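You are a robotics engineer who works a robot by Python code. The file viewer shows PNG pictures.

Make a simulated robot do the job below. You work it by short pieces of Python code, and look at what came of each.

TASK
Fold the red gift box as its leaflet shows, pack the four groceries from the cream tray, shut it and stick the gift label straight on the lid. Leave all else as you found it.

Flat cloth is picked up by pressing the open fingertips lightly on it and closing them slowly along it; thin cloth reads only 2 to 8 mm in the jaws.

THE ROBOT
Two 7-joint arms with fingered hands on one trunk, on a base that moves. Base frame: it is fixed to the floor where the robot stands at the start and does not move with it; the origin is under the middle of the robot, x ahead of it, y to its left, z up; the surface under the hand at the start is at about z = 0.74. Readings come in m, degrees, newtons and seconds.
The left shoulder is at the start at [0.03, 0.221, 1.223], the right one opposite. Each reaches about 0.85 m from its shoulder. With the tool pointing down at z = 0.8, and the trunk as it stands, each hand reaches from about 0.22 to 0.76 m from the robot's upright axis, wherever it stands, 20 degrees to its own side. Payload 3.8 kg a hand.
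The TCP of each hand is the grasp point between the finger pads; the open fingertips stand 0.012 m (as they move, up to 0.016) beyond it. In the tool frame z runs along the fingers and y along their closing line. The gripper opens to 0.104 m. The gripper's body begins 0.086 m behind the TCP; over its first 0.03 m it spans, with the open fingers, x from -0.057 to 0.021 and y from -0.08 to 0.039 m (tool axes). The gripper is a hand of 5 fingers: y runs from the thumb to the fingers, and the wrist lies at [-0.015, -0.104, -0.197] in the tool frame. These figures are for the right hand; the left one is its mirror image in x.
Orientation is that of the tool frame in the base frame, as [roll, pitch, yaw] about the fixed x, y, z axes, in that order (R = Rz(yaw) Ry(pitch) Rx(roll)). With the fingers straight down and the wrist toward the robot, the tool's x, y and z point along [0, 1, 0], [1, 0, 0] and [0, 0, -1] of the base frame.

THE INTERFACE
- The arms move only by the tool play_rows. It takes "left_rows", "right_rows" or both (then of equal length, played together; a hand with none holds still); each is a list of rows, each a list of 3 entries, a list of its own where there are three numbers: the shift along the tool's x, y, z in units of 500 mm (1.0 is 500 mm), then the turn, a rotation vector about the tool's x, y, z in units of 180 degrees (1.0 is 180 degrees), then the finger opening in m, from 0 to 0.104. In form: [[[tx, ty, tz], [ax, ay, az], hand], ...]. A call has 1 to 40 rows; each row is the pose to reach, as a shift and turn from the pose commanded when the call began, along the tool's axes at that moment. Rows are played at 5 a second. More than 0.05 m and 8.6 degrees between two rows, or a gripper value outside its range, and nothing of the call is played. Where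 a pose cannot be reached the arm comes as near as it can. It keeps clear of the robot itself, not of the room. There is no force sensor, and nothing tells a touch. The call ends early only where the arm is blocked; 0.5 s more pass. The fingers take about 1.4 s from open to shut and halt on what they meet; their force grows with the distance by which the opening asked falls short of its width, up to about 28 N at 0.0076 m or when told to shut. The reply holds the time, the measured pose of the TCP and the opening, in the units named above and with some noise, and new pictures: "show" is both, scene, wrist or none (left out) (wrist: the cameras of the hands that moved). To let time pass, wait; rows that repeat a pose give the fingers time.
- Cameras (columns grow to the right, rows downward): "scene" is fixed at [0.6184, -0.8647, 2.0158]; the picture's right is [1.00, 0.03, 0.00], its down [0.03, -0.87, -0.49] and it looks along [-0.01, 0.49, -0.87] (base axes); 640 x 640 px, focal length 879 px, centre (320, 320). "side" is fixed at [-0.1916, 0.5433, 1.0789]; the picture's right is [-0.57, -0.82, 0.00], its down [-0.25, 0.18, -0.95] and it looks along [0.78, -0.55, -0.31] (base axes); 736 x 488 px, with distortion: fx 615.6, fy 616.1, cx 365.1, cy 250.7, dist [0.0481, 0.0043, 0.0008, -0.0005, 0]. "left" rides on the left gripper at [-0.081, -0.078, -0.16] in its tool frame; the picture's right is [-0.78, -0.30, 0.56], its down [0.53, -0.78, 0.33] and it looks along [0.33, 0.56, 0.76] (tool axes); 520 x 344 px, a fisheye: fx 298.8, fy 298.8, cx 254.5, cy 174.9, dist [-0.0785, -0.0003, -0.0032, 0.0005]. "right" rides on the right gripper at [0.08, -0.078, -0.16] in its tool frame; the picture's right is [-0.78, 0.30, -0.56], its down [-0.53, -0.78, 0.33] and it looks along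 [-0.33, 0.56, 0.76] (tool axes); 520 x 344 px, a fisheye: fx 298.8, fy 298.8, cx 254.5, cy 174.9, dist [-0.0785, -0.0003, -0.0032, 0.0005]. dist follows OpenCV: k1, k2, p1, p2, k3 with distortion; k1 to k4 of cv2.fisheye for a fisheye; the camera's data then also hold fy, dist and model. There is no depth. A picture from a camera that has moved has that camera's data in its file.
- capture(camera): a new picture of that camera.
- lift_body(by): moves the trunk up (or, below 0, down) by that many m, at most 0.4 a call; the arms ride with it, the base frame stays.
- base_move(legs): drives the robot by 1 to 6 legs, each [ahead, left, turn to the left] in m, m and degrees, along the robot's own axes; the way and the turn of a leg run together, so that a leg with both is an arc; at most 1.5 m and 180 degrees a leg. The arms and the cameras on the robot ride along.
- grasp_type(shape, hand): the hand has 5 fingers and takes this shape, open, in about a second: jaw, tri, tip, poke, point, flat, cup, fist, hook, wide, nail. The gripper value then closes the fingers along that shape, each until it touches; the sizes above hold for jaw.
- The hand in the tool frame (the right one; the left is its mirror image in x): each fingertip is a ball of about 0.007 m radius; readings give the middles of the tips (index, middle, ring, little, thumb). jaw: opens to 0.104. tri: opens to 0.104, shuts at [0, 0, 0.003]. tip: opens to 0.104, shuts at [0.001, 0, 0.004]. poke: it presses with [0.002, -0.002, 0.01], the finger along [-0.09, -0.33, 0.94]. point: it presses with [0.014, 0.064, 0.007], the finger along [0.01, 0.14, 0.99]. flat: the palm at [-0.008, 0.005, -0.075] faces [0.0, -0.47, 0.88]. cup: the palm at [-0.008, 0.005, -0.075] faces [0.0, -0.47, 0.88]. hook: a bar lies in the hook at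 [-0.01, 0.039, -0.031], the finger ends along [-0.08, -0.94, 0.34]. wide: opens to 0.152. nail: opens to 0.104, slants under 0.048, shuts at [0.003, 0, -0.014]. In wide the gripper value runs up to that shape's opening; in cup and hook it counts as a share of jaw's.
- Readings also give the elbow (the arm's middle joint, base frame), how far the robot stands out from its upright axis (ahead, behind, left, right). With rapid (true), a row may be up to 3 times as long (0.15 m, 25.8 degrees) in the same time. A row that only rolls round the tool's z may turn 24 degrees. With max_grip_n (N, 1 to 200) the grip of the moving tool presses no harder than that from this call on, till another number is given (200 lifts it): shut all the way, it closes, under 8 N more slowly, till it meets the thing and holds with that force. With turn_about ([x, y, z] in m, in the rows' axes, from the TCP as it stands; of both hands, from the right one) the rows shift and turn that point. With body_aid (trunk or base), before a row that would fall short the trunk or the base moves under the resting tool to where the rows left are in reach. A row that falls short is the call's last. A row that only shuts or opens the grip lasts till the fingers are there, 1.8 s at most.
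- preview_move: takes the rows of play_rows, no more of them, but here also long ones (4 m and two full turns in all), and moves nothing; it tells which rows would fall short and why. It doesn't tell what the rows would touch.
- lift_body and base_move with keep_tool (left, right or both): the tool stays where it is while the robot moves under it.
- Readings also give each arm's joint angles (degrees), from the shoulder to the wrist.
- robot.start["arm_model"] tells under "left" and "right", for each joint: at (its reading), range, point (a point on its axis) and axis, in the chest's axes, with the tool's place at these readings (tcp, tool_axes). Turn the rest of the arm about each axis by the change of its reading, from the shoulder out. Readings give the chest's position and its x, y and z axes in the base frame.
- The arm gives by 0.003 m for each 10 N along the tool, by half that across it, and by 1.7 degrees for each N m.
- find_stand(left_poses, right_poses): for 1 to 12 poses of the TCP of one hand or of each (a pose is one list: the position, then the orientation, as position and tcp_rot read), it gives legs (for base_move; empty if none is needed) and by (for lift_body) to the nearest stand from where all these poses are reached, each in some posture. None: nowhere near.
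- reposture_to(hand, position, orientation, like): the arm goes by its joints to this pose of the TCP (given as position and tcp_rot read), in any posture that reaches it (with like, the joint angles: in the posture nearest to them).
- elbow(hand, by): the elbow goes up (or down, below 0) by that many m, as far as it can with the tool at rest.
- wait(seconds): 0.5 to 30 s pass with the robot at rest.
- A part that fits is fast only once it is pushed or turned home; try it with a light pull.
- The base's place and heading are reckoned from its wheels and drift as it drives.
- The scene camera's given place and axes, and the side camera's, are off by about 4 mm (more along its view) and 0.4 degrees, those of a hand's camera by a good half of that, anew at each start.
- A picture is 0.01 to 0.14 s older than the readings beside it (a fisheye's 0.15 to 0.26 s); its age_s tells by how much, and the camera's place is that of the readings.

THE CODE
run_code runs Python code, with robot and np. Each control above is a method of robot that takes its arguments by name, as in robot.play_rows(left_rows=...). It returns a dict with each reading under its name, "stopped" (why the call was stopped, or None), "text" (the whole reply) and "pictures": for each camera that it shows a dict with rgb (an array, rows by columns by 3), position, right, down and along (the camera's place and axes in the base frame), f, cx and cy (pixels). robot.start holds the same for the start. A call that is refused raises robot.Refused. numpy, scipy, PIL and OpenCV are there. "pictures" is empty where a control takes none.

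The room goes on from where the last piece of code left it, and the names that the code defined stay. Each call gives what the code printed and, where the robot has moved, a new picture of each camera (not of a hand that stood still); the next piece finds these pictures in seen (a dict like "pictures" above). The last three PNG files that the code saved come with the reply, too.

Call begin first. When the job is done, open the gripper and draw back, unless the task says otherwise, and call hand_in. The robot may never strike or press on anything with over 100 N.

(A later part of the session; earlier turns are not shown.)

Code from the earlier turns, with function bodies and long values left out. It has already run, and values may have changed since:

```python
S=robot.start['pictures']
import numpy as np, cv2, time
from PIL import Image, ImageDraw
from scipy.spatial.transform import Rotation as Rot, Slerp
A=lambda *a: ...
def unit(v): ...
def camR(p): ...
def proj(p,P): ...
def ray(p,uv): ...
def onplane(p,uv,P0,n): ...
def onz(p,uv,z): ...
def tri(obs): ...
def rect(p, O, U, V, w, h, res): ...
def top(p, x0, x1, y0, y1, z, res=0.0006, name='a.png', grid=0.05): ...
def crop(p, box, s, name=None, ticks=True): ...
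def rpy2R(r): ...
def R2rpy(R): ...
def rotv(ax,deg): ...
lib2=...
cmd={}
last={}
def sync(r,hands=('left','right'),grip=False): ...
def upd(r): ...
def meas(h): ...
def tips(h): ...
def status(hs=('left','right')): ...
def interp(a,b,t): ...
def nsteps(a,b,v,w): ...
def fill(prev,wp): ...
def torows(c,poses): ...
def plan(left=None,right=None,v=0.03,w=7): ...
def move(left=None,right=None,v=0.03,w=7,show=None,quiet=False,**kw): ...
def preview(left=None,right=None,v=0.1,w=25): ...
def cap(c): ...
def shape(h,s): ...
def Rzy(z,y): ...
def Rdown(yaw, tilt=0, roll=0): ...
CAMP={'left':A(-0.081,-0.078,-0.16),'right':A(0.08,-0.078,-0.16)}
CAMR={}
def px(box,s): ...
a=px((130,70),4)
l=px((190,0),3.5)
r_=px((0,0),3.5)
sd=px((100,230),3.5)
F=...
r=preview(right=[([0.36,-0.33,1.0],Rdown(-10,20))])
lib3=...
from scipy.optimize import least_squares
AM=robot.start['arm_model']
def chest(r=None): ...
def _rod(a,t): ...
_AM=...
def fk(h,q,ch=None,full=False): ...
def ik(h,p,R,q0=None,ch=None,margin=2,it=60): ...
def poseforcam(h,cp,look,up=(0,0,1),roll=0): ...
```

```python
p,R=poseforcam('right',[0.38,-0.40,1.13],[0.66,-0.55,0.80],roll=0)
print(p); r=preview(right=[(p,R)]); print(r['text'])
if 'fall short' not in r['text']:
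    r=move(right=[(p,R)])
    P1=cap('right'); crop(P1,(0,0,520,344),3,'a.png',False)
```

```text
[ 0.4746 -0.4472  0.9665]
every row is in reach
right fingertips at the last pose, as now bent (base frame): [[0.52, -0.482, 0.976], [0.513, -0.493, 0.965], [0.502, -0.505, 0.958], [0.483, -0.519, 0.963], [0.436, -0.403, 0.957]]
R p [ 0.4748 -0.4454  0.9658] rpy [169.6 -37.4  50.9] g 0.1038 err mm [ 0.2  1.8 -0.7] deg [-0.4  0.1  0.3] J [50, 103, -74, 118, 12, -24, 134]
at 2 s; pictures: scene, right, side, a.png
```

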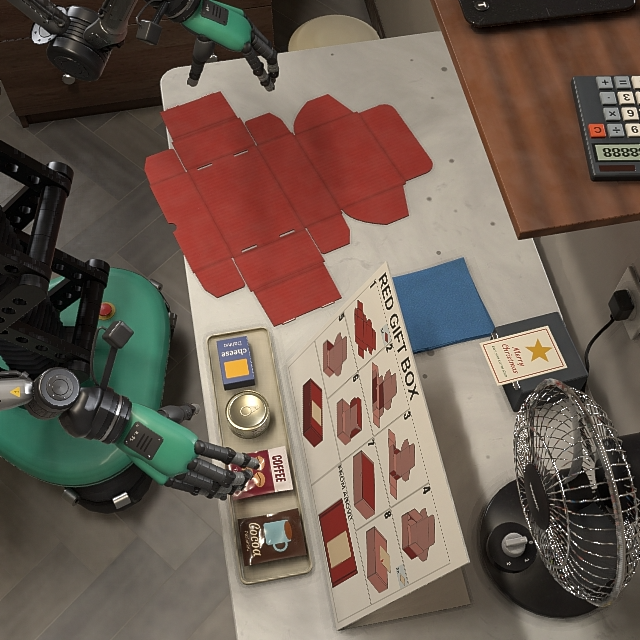

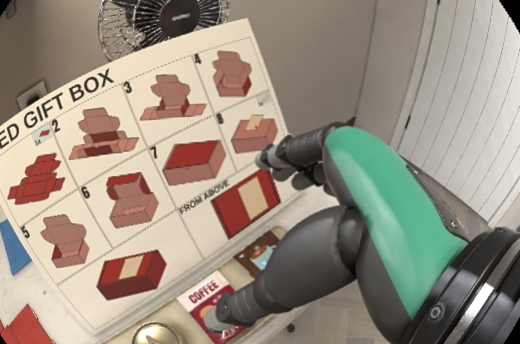

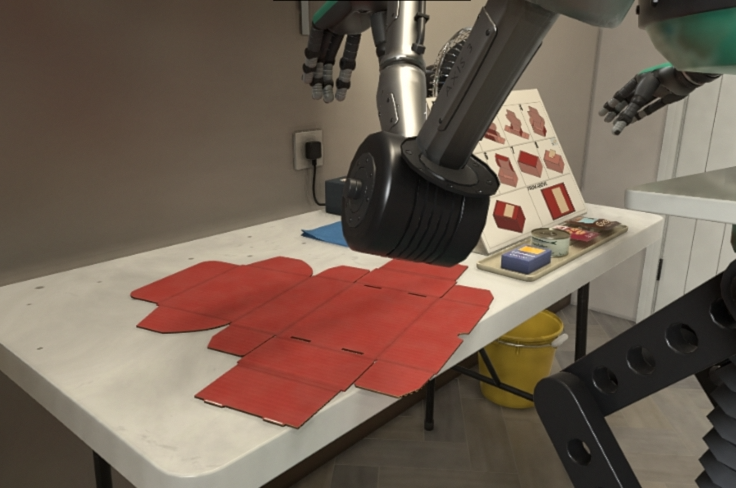

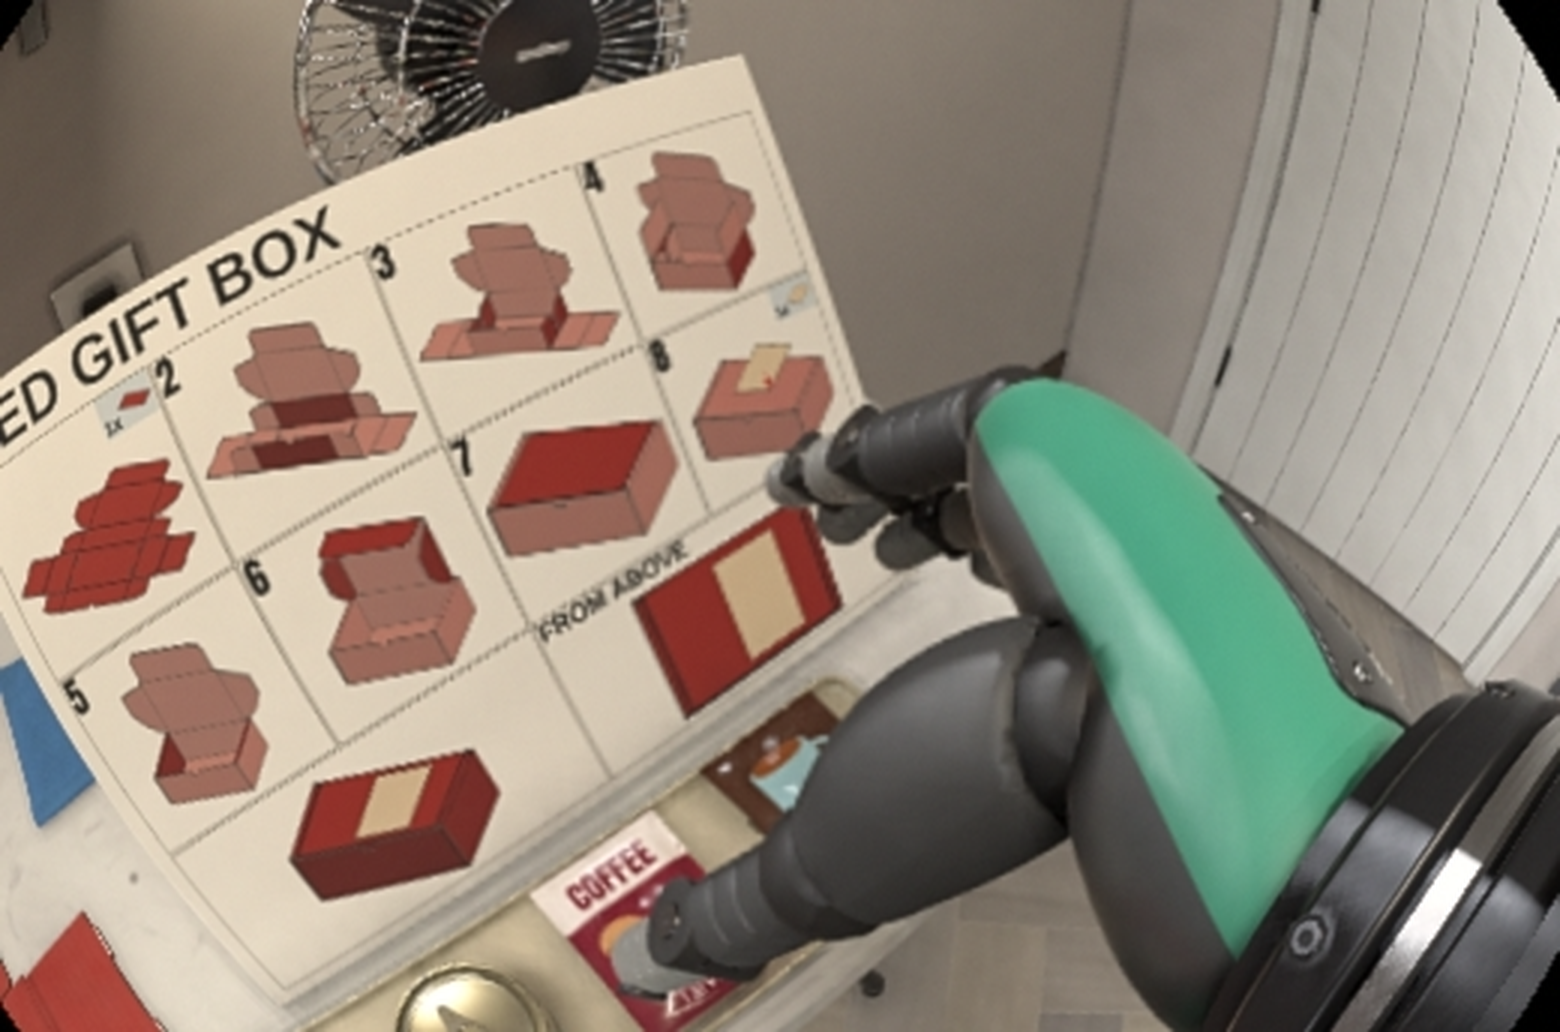

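```python
BL=A(0.5436,-0.229,0.737); TL=A(0.688,-0.19,0.9965)
U=unit([0.087,-0.411,0]); V=unit(BL-TL); V=unit(V-U*np.dot(U,V))
def avgcap(c,n=3):
    ps=[cap(c) for _ in range(n)]; p=dict(ps[-1]); p['rgb']=np.mean([q['rgb'] for q in ps],0).astype(np.uint8)
    for k in ('position','right','down','along'): p[k]=np.mean([q[k] for q in ps],0)
    return p
p,R=poseforcam('right',[0.45,-0.48,1.10],[0.66,-0.63,0.82],roll=0)
move(right=[(p,R)]); P2=avgcap('right')
Image.fromarray(rect(P2,TL-0.01*U,U,V,0.45,0.31,0.0003)).save('a.png')
p,R=poseforcam('right',[0.45,-0.35,1.10],[0.63,-0.48,0.82],roll=0)
r=preview(right=[(p,R)]); print(r['text'])
move(right=[(p,R)]); P3=avgcap('right')
Image.fromarray(rect(P3,TL-0.01*U,U,V,0.45,0.31,0.0003)).save('b.png')
```

```text
R p [ 0.5358 -0.5363  0.9348] rpy [171.3 -37.7  42.2] g 0.1038 err mm [0.9 0.6 0.6] deg [ 0.1 -0.2 -0. ] J [47, 90, -68, 94, 28, -20, 118]
every row is in reach
right fingertips at the last pose, as now bent (base frame): [[0.565, -0.441, 0.931], [0.555, -0.45, 0.921], [0.543, -0.46, 0.914], [0.523, -0.472, 0.92], [0.491, -0.351, 0.923]]
R p [ 0.5259 -0.3989  0.9276] rpy [176.4 -36.3  38.7] g 0.1038 err mm [1.5 1.1 0.5] deg [-0.2  0.1 -0.1] J [46, 85, -66, 113, 21, -43, 128]
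at 5 s; pictures: scene, right, side, a.png, b.png
```

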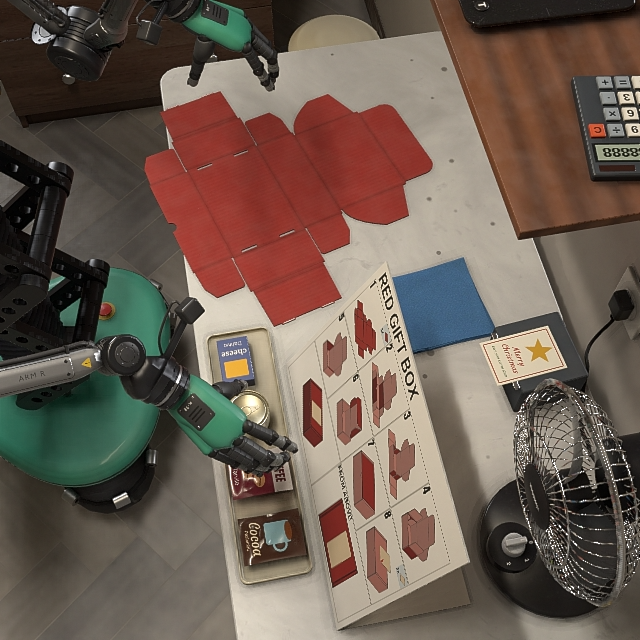

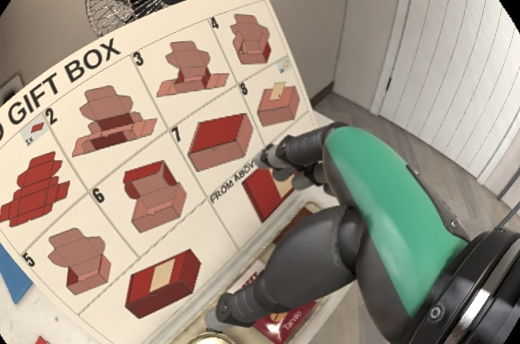

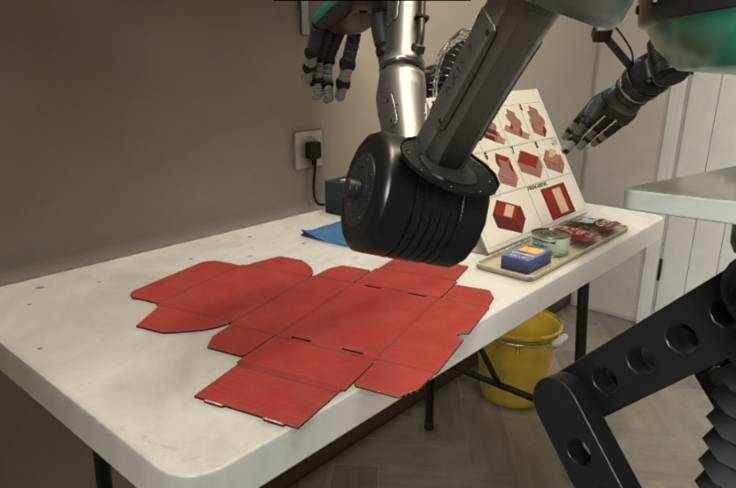

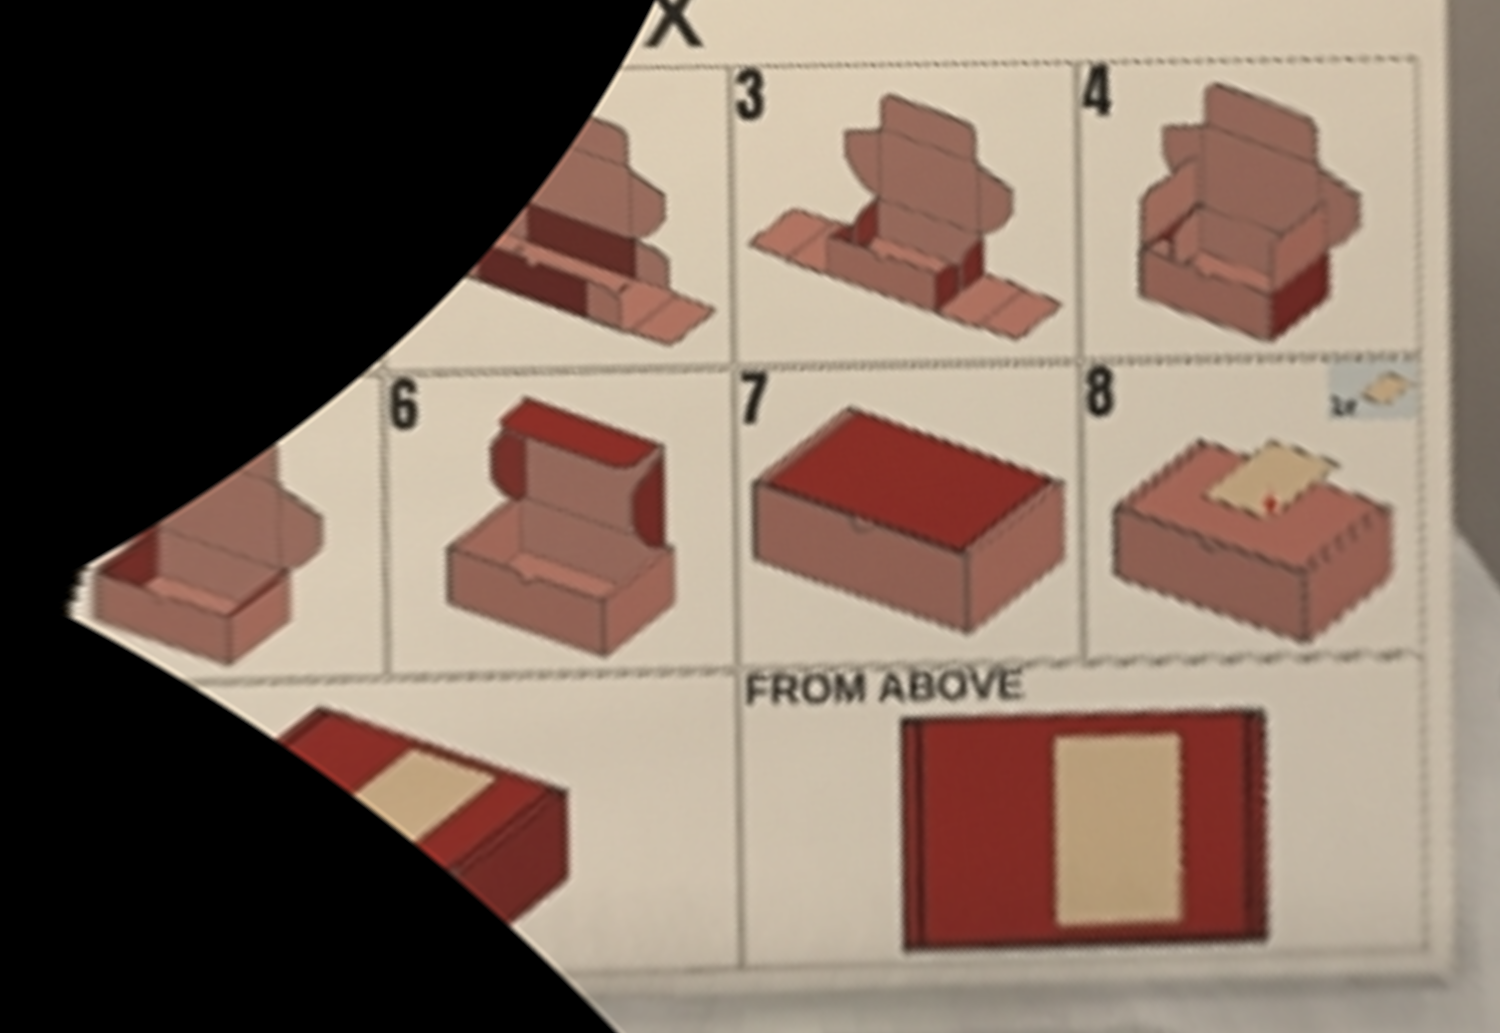

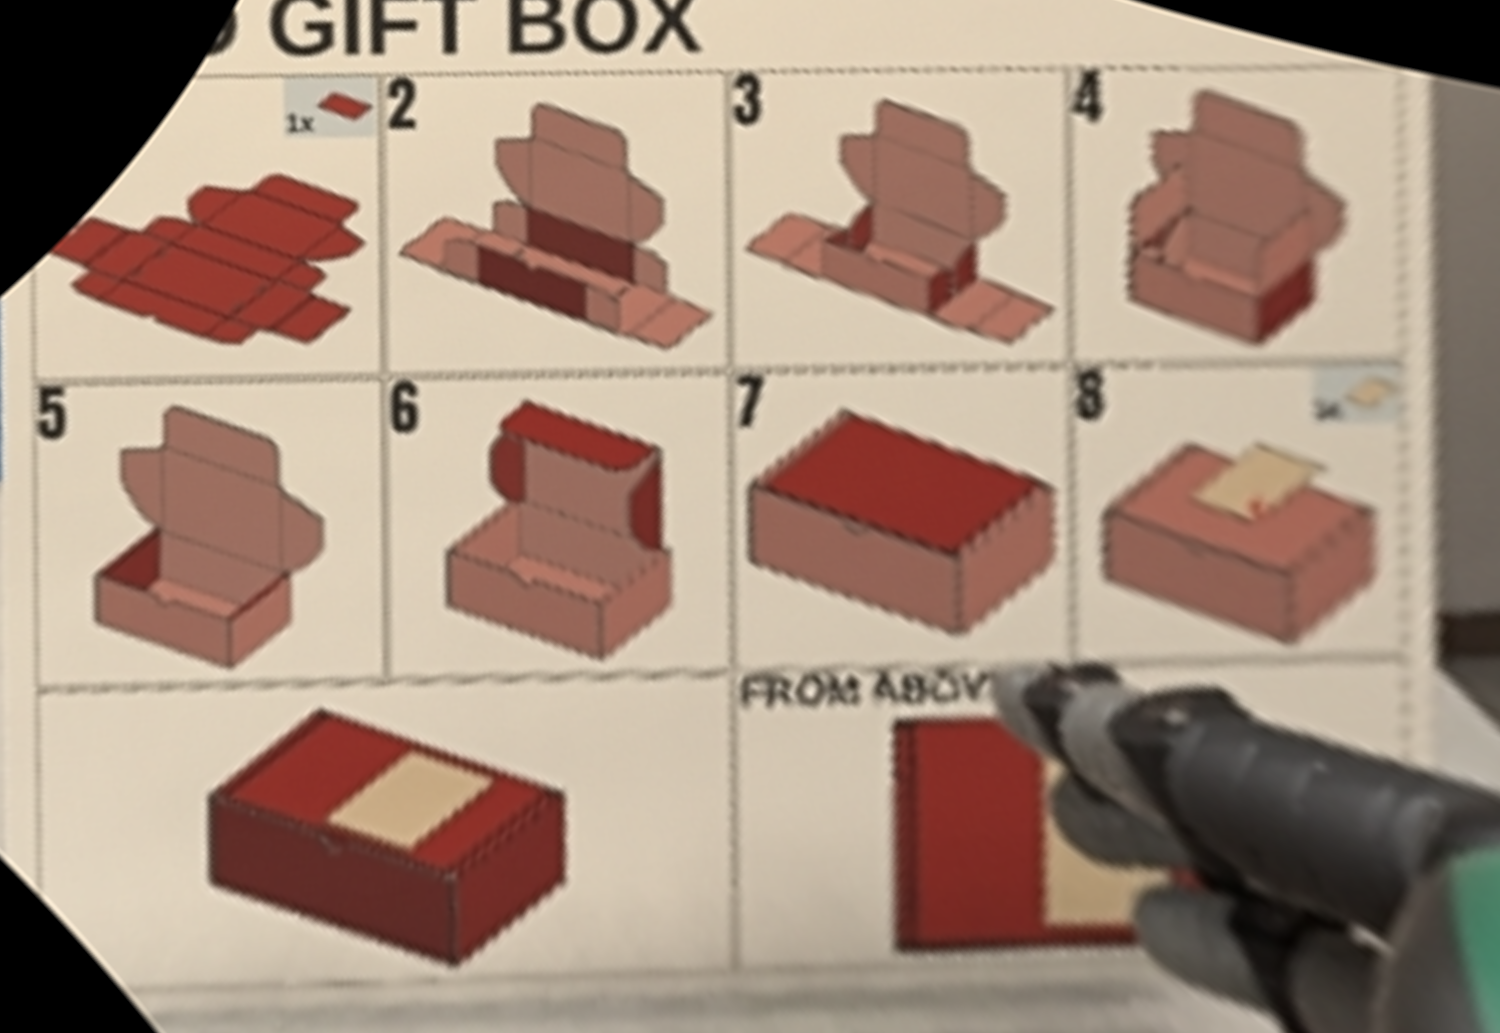

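```python
LEAF=[P1,P2,P3]
VIEWS=[]
r=preview(right=[([0.46,-0.32,1.0],Rdown(0,10)),([0.48,-0.15,1.0],Rdown(10,0))]); print(r['text'])
move(right=[([0.46,-0.32,1.0],Rdown(0,10)),([0.48,-0.15,1.0],Rdown(10,0))])
VIEWS.append(('right',avgcap('right')))
move(right=[([0.47,-0.12,0.90],Rdown(35,0))],left=[([0.42,0.28,0.92],Rdown(10,0))])
VIEWS.append(('right',avgcap('right'))); VIEWS.append(('left',avgcap('left')))
top(VIEWS[1][1],0.2,0.85,-0.2,0.45,0.738,0.0006,'a.png')
top(VIEWS[2][1],0.2,0.85,-0.2,0.45,0.738,0.0006,'b.png')
```

```text
every row is in reach
right fingertips at the last pose, as now bent (base frame): [[0.537, -0.133, 0.997], [0.541, -0.149, 0.996], [0.544, -0.166, 1.0], [0.545, -0.181, 1.019], [0.423, -0.159, 0.999]]
R p [ 0.4819 -0.1484  0.9994] rpy [-179.8    0.2   99.9] g 0.1038 err mm [ 1.9  1.6 -0.6] deg [-0.2  0.2 -0.1] J [64, 56, -62, 122, 49, -77, 51]
L p [0.4204 0.2806 0.9185] rpy [-179.7    0.   100.1] g 0.1037 err mm [ 0.4  0.6 -1.5] deg [-0.1  0.3  0.1] J [-1, 22, 4, 132, 14, -90, 20]
R p [ 0.4695 -0.1186  0.9   ] rpy [-179.9    0.2  125.1] g 0.1038 err mm [-0.5  1.4  0. ] deg [-0.2 -0.   0.1] J [56, 55, -68, 115, 52, -55, 25]
at 11 s; pictures: scene, right, left, side, a.png, b.png
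```

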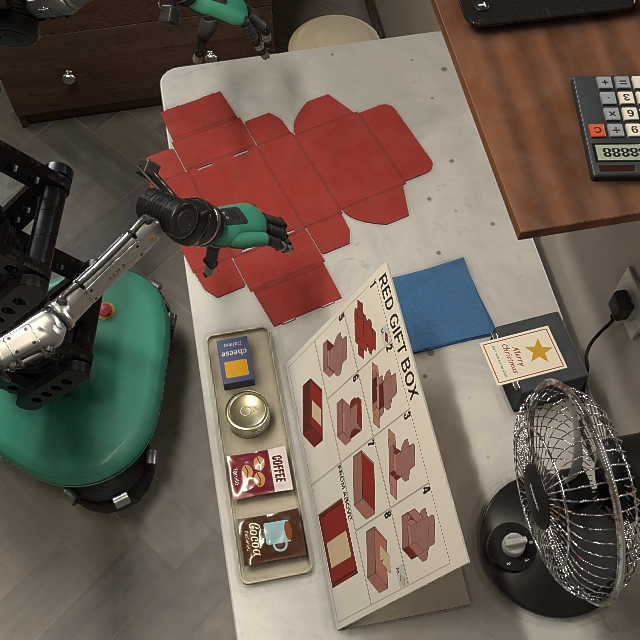

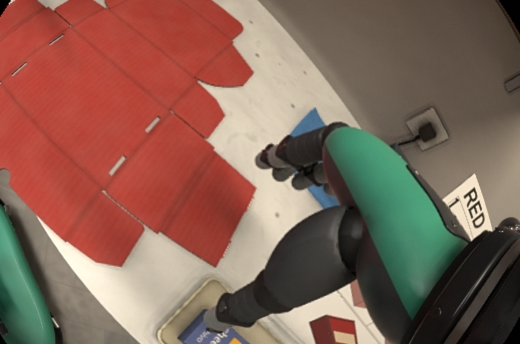

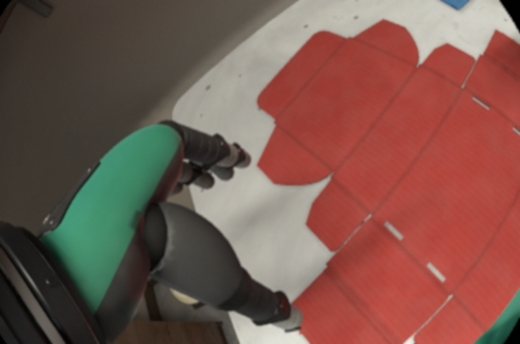

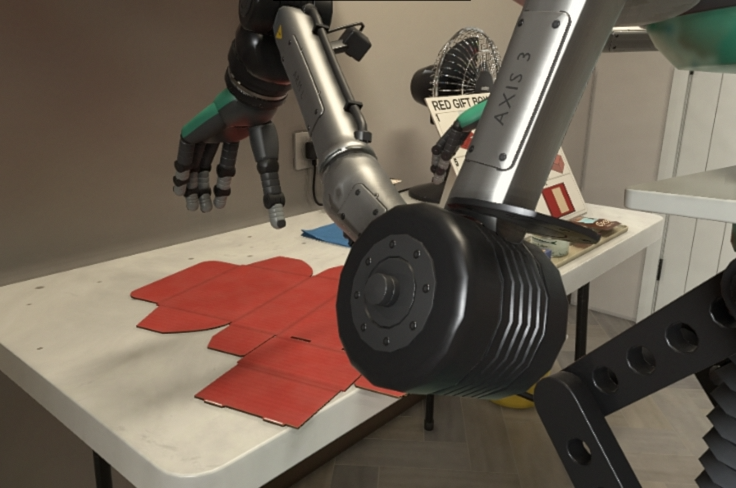

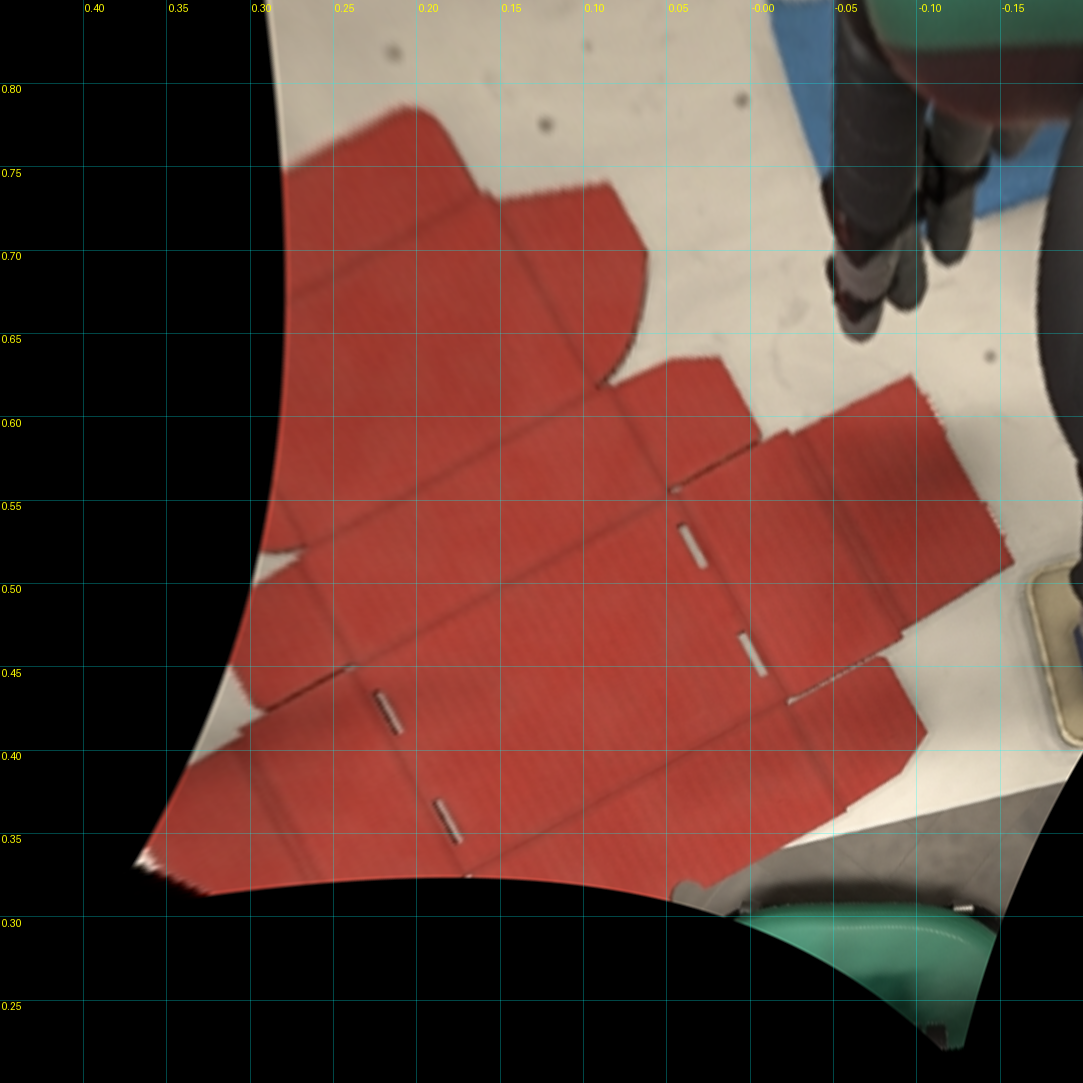

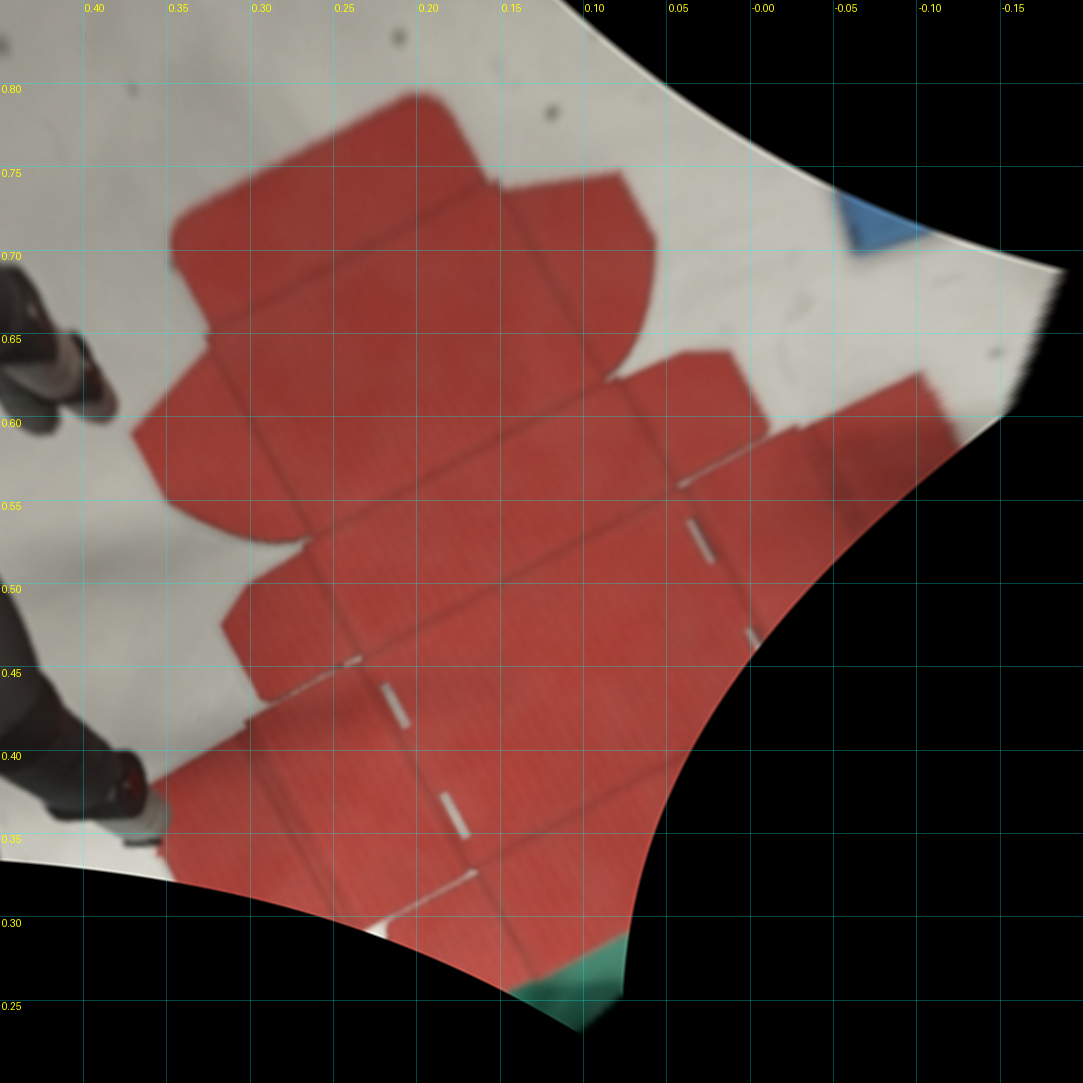

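```python
print(last['left_elbow'],last['right_elbow'])
VIEWS+= [('scene',avgcap('scene',5))]
def tryview(h,p,R):
    r=preview(**{h:[(p,R)]})
    if 'fall short' in r['text']: print(h,p,r['text'][:200]); return
    move(**{h:[(p,R)]}); VIEWS.append((h,avgcap(h))); print(last[h+'_elbow'])
tryview('left',[0.46,0.36,0.95],Rdown(-25,0))
tryview('left',[0.55,0.36,0.90],Rdown(-50,-10))
tryview('right',[0.50,-0.05,0.90],Rdown(60,-10))
tryview('right',[0.56,0.02,0.88],Rdown(45,0))
tryview('right',[0.42,0.0,0.88],Rdown(20,-10))
tryview('right',[0.45,-0.18,0.98],Rdown(20,0))
tryview('left',[0.50,0.25,0.90],Rdown(-20,-10))
tryview('left',[0.45,0.38,0.98],Rdown(0,0))
VIEWS+= [('scene',avgcap('scene',5)),('side',avgcap('side',5))]
VIEWS+= [('left',S['left']),('right',S['right']),('side',S['side'])]
```

```text
[0.0331, 0.3357, 0.9536] [0.1881, -0.4442, 1.115]
L p [0.4601 0.3612 0.9496] rpy [-179.7    0.    65. ] g 0.1037 err mm [ 0.1  1.2 -0.4] deg [ 0.1  0.3 -0. ] J [10, 36, 16, 110, 54, -87, -21]
[0.0769, 0.3987, 0.9965]
L p [0.5504 0.3627 0.9004] rpy [-169.9   -0.1   40. ] g 0.1037 err mm [0.4 2.7 0.4] deg [ 0.1 -0.   0. ] J [41, 35, -10, 71, 56, -89, -51]
[0.1982, 0.3842, 1.0452]
R p [ 0.5018 -0.0492  0.9   ] rpy [-169.9   -0.2  150. ] g 0.1038 err mm [1.8 0.8 0. ] deg [0.  0.2 0. ] J [67, 34, -73, 91, 72, -65, -7]
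[0.2648, -0.3636, 1.114]
R p [0.5618 0.0206 0.8806] rpy [179.9  -0.1 135.1] g 0.1038 err mm [1.8 0.6 0.6] deg [0.1 0.  0.1] J [64, 23, -72, 80, 57, -53, 9]
[0.2773, -0.3104, 1.091]
R p [0.42   0.0022 0.8809] rpy [-170.3    0.   109.8] g 0.1038 err mm [0.  2.2 0.9] deg [ 0.1 -0.3 -0.2] J [59, 31, -76, 111, 38, -80, 56]
[0.2501, -0.3487, 1.0763]
R p [ 0.4502 -0.1788  0.9808] rpy [-179.7    0.   110.1] g 0.1038 err mm [0.2 1.2 0.8] deg [-0.1  0.3  0.1] J [60, 68, -62, 127, 56, -65, 40]
[0.1499, -0.4815, 1.1571]
L p [0.5008 0.2509 0.9007] rpy [-170.1   -0.1   70.4] g 0.1037 err mm [0.8 0.9 0.7] deg [ 0.1 -0.1  0.4] J [24, 29, -10, 104, 36, -89, -3]
[0.146, 0.358, 0.9893]
L p [0.4506 0.3812 0.9799] rpy [179.8  -0.1  90. ] g 0.1037 err mm [ 0.6  1.2 -0.1] deg [ 0.1 -0.2 -0. ] J [7, 36, 18, 120, 40, -90, 4]
[0.0686, 0.4011, 0.9958]
at 23 s; pictures: scene, right, left, side
```

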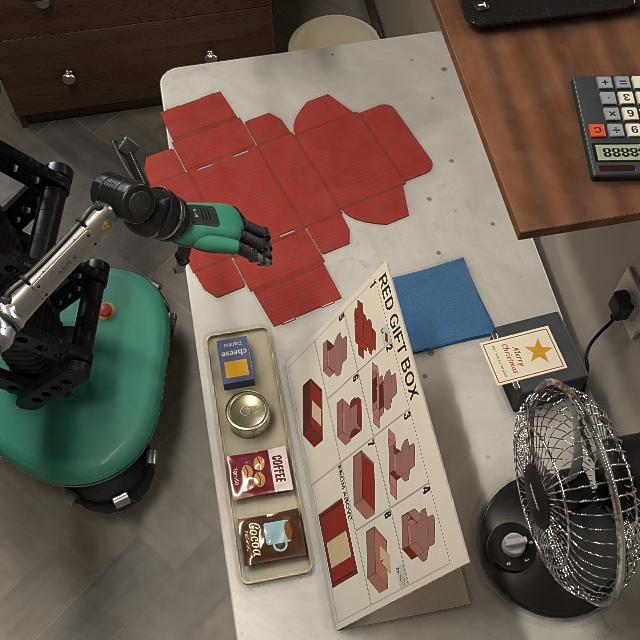

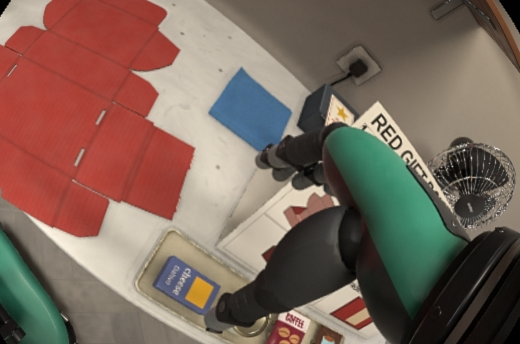

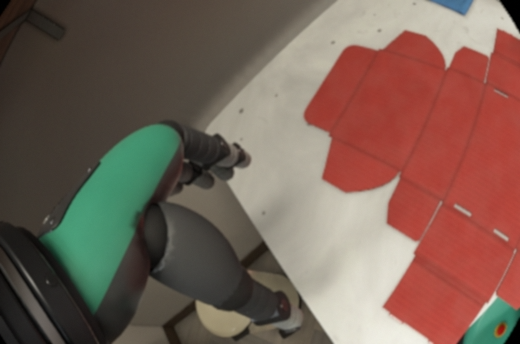

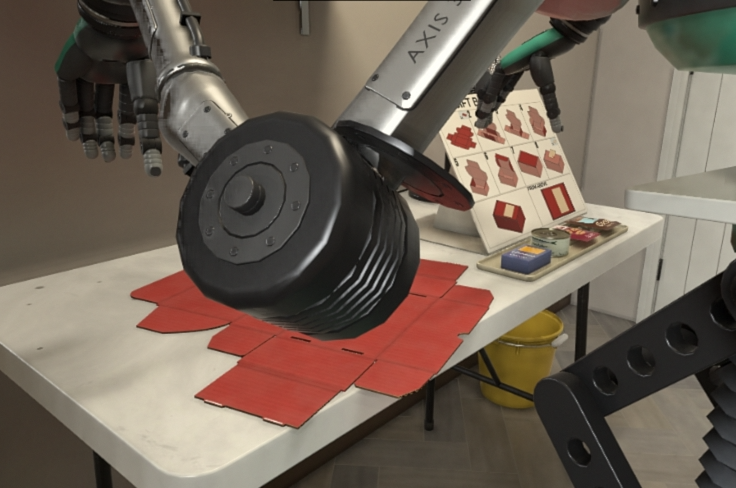

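```python
ref=[v for h,v in VIEWS if h=='scene'][1]
refclear=[v for h,v in VIEWS if h=='scene']
FP=[(349,612),(383,676),(528,518),(562,582),(197,664),(252,774),(657,420),(713,532),(197,455),(483,303),(503,343),(248,565),(546,408),(662,628),(413,308),(474,424),(302,515),(516,485),(582,610),(396,711),(330,586),(567,455),(638,586),(343,742),(243,398),(368,258),(221,340),(124,226),(355,221),(495,155),(444,266),(560,252),(200,252),(101,290),(90,449)]
nb=27
FP=[A(1.05-Y*.001,0.55-X*.001,0.74) for X,Y in FP]
ref=S['scene']; ref=dict(ref); 
def patch(p,P,half,res=0.0005):
    return rect(p,P+A(half,half,0),[0,-1,0],[-1,0,0],2*half+res,2*half+res,res).astype(np.float32)
def feat(im): 
    return cv2.GaussianBlur(im[...,1],(0,0),2.0)
OBS=[]
for j,P in enumerate(FP):
    t=feat(patch(ref,P,0.016))
    for i,(h,v) in enumerate(VIEWS):
        P0=P+(A(0,0,0) if h=='scene' else A(-0.011,0.009,-0.002))
        uv=proj(v,P0+A([[.02,.02,0],[-.02,.02,0],[.02,-.02,0],[-.02,-.02,0]])); H,W=v['rgb'].shape[:2]
        if uv.min()<3 or uv[:,0].max()>W-4 or uv[:,1].max()>H-4: continue
        im=feat(patch(v,P0,0.032)); m=cv2.matchTemplate(im,t,cv2.TM_CCOEFF_NORMED); y,x=np.unravel_index(m.argmax(),m.shape)
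        if m.max()<0.88 or min(x,y)<2 or max(x,y)>m.shape[0]-3: continue
        c=(m.shape[0]-1)/2; Q=P0+A(-(y-c)*.0005,-(x-c)*.0005,0)
        OBS.append((i,j,proj(v,Q)[0]))
print(len(OBS),[ (h,sum(o[0]==i for o in OBS)) for i,(h,v) in enumerate(VIEWS)])
cams=['left','right','scene','side']
def corr(p,d):
    q=dict(p); C=camR(p); q['position']=p['position']+d[:3]@C
    C2=Rot.from_rotvec(d[3:6]).as_matrix()@C; q['right'],q['down'],q['along']=C2; return q
nv=len(VIEWS); nf=len(FP)
def unpack(x):
    return {c:x[6*k:6*k+6] for k,c in enumerate(cams)}, x[24], x[25:25+2*nf].reshape(-1,2), x[25+2*nf:].reshape(-1,6)
def resid(x):
    D,z,XY,E=unpack(x); out=[]
    for i,(h,v) in enumerate(VIEWS):
        o=[o for o in OBS if o[0]==i]
        if not o: continue
        q=corr(v,D[h]+(E[i] if h in('left','right') else 0)); js=[a[1] for a in o]
        P=np.c_[XY[js],[z if j<nb else z-0.002 for j in js]]
        out.append(((proj(q,P)-np.array([a[2] for a in o]))/(0.6 if h!='side' else 1.0)).ravel())
    for c in cams:
        s=0.6 if c in('left','right') else 1
        out.append(D[c]/(s*A(.004,.004,.006,.007,.007,.007)))
    out.append((E/A(.0005,.0005,.0005,.002,.002,.002)).ravel())
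    return np.concatenate(out)
x0=np.r_[np.zeros(24),0.738,(np.array(FP)[:,:2]+A(-.011,.009)).ravel(),np.zeros(6*nv)]
sol=least_squares(resid,x0,loss='soft_l1',x_scale=0.003,max_nfev=25)
D,z,XY,E=unpack(sol.x); print('z',z,'rms',np.sqrt(np.mean(sol.fun**2)),np.median(abs(sol.fun)))
for c in cams: print(c,D[c][:3]*1000,np.degrees(D[c][3:]))
print(XY[:4])
```

```text
323 [('right', 12), ('right', 20), ('left', 22), ('scene', 32), ('left', 19), ('left', 14), ('right', 18), ('right', 17), ('right', 15), ('right', 18), ('left', 20), ('left', 19), ('scene', 31), ('side', 12), ('left', 18), ('right', 15), ('side', 21)]
z 0.7412202573937149 rms 0.7639342425655321 0.24131967367921447
left [ 1.6554 -0.4472  5.6169] [ 0.0359 -0.2053  0.1561]
right [-0.2567 -3.3702  6.0449] [ 0.0415 -0.2129 -0.0441]
scene [ 1.539  -4.5085 -0.5039] [-0.2209  0.2901  0.4132]
side [ 1.8178 -2.3791  2.8007] [-0.0326  0.3889  0.2136]
[[ 0.4278  0.2132]
 [ 0.3637  0.1783]
 [ 0.5238  0.033 ]
 [ 0.4605 -0.0016]]
at 23 s; pictures: none, as the robot has not moved
```

```python
CAL={c:D[c].copy() for c in cams}
def cap(c,n=1):
    ps=[]
    for _ in range(n):
        r=robot.capture(camera=c); upd(r); ps.append(r['pictures'][c])
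    p=dict(ps[-1]); p['rgb']=np.mean([q['rgb'] for q in ps],0).astype(np.uint8)
    for k in ('position','right','down','along'): p[k]=np.mean([q[k] for q in ps],0)
    q=corr(p,CAL[c]); q['raw']=p; return q
r=upd(robot.elbow(hand='left',by=0.2)); print(r['text'][:300]); status()
r=preview(right=[([0.40,0.05,0.90],Rdown(50,0))]); print(r['text'])
move(right=[([0.40,0.05,0.90],Rdown(50,0))])
SH={}
ims=[]
for s in ['jaw','nail','point','poke','flat','hook','tip','wide']:
    r=shape('right',s); SH[s]=(cap('side'),cap('left'),cap('right'),meas('right'),A(last['right_fingertips']))
    print(s,last['right_fingertips'],last['right_grip_width'])
shape('right','jaw')
def tile(ims,nc,name):
    w=max(i.width for i in ims); h=max(i.height for i in ims); T=Image.new('RGB',(w*nc,h*((len(ims)+nc-1)//nc)))
    for k,i in enumerate(ims): T.paste(i,((k%nc)*w,(k//nc)*h))
    T.save(name)
def around(p,P,hw,hh,s,ticks=False):
    u,v=proj(p,P)[0]; return crop(p,(int(u-hw),int(v-hh),int(u+hw),int(v+hh)),s,None,ticks)
c=meas('right')[0]+A(0,0,0.06)
tile([around(SH[s][0],c,80,80,2.5) for s in SH],4,'a.png')
tile([around(SH[s][1],c,80,80,2.5) for s in SH],4,'b.png')
```

```text
clock: 24.6
left_position: [0.451, 0.38, 0.9805]
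left_tcp_rot: [179.9, -0.2, 89.9]
left_grip_width: 0.1037
left_shape: jaw
left_fingertips: [[-0.0054, 0.058, 0.0027], [0.0109, 0.0591, 0.0035], [0.0274, 0.0599, 0.0], [0.0432, 0.0569, -0.019], [0.0002, -0.06, 0.0018]]
left_joint angles: [-30.1, 82.6, 
L p [0.451  0.38   0.9805] rpy [179.9  -0.2  89.9] g 0.1037 err mm [1.  0.  0.5] deg [ 0.2 -0.1 -0.1] J [-30, 83, 29, 120, 64, -56, 32]
R p [ 0.4506 -0.1786  0.9807] rpy [-179.8    0.   110.1] g 0.1038 err mm [0.6 1.4 0.7] deg [-0.1  0.2  0.1] J [60, 68, -62, 127, 55, -65, 40]
every row is in reach
right fingertips at the last pose, as now bent (base frame): [[0.434, 0.1, 0.898], [0.447, 0.089, 0.897], [0.46, 0.078, 0.901], [0.47, 0.067, 0.92], [0.363, 0.006, 0.899]]
R p [0.4011 0.0522 0.9007] rpy [-179.8   -0.1  139.8] g 0.1038 err mm [1.1 2.2 0.7] deg [-0.1  0.2 -0.2] J [59, 32, -77, 115, 43, -64, 31]
jaw [[0.0057, 0.058, 0.0037], [-0.0111, 0.0594, 0.0043], [-0.0272, 0.0598, -0.0005], [-0.0432, 0.0575, -0.0188], [-0.0002, -0.0588, 0.0022]] 0.1038
nail [[-0.0001, 0.0586, 0.0031], [-0.0089, -0.0039, -0.0469], [-0.0247, -0.007, -0.0532], [-0.0376, -0.009, -0.057], [-0.0002, -0.0588, 0.0022]] 0.1035
point [[0.014, 0.062, 0.0013], [-0.0099, -0.0079, -0.0516], [-0.0244, -0.0108, -0.0559], [-0.0374, -0.0094, -0.0622], [0.0184, 0.0329, -0.0273]] 0.0
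poke [[0.0012, 0.0068, 0.0051], [-0.0087, -0.0034, -0.0438], [-0.0247, -0.0072, -0.0501], [-0.0373, -0.0091, -0.0569], [0.0111, 0.001, -0.0389]] 0.0
flat [[0.01, 0.0929, -0.0208], [-0.0106, 0.1038, -0.0168], [-0.0344, 0.0887, -0.0151], [-0.0568, 0.0671, -0.0271], [0.0443, 0.0545, -0.0473]] 0.0
hook [[0.0075, 0.0353, -0.014], [-0.0099, 0.0397, -0.0078], [-0.0294, 0.0338, -0.0144], [-0.0468, 0.024, -0.0291], [0.0487, 0.0506, -0.0432]] 0.04
tip [[0.0003, 0.0558, 0.003], [-0.0087, -0.0016, -0.0421], [-0.0254, -0.0062, -0.0525], [-0.0367, -0.0067, -0.0588], [0.0056, -0.0547, 0.0033]] 0.0923
wide [[0.0063, 0.0831, -0.0145], [-0.0105, 0.0764, -0.0103], [-0.0284, 0.0749, -0.0116], [-0.0477, 0.0683, -0.028], [-0.0011, -0.0828, -0.0139]] 0.1497
at 37 s; pictures: scene, right, side, a.png, b.png
```

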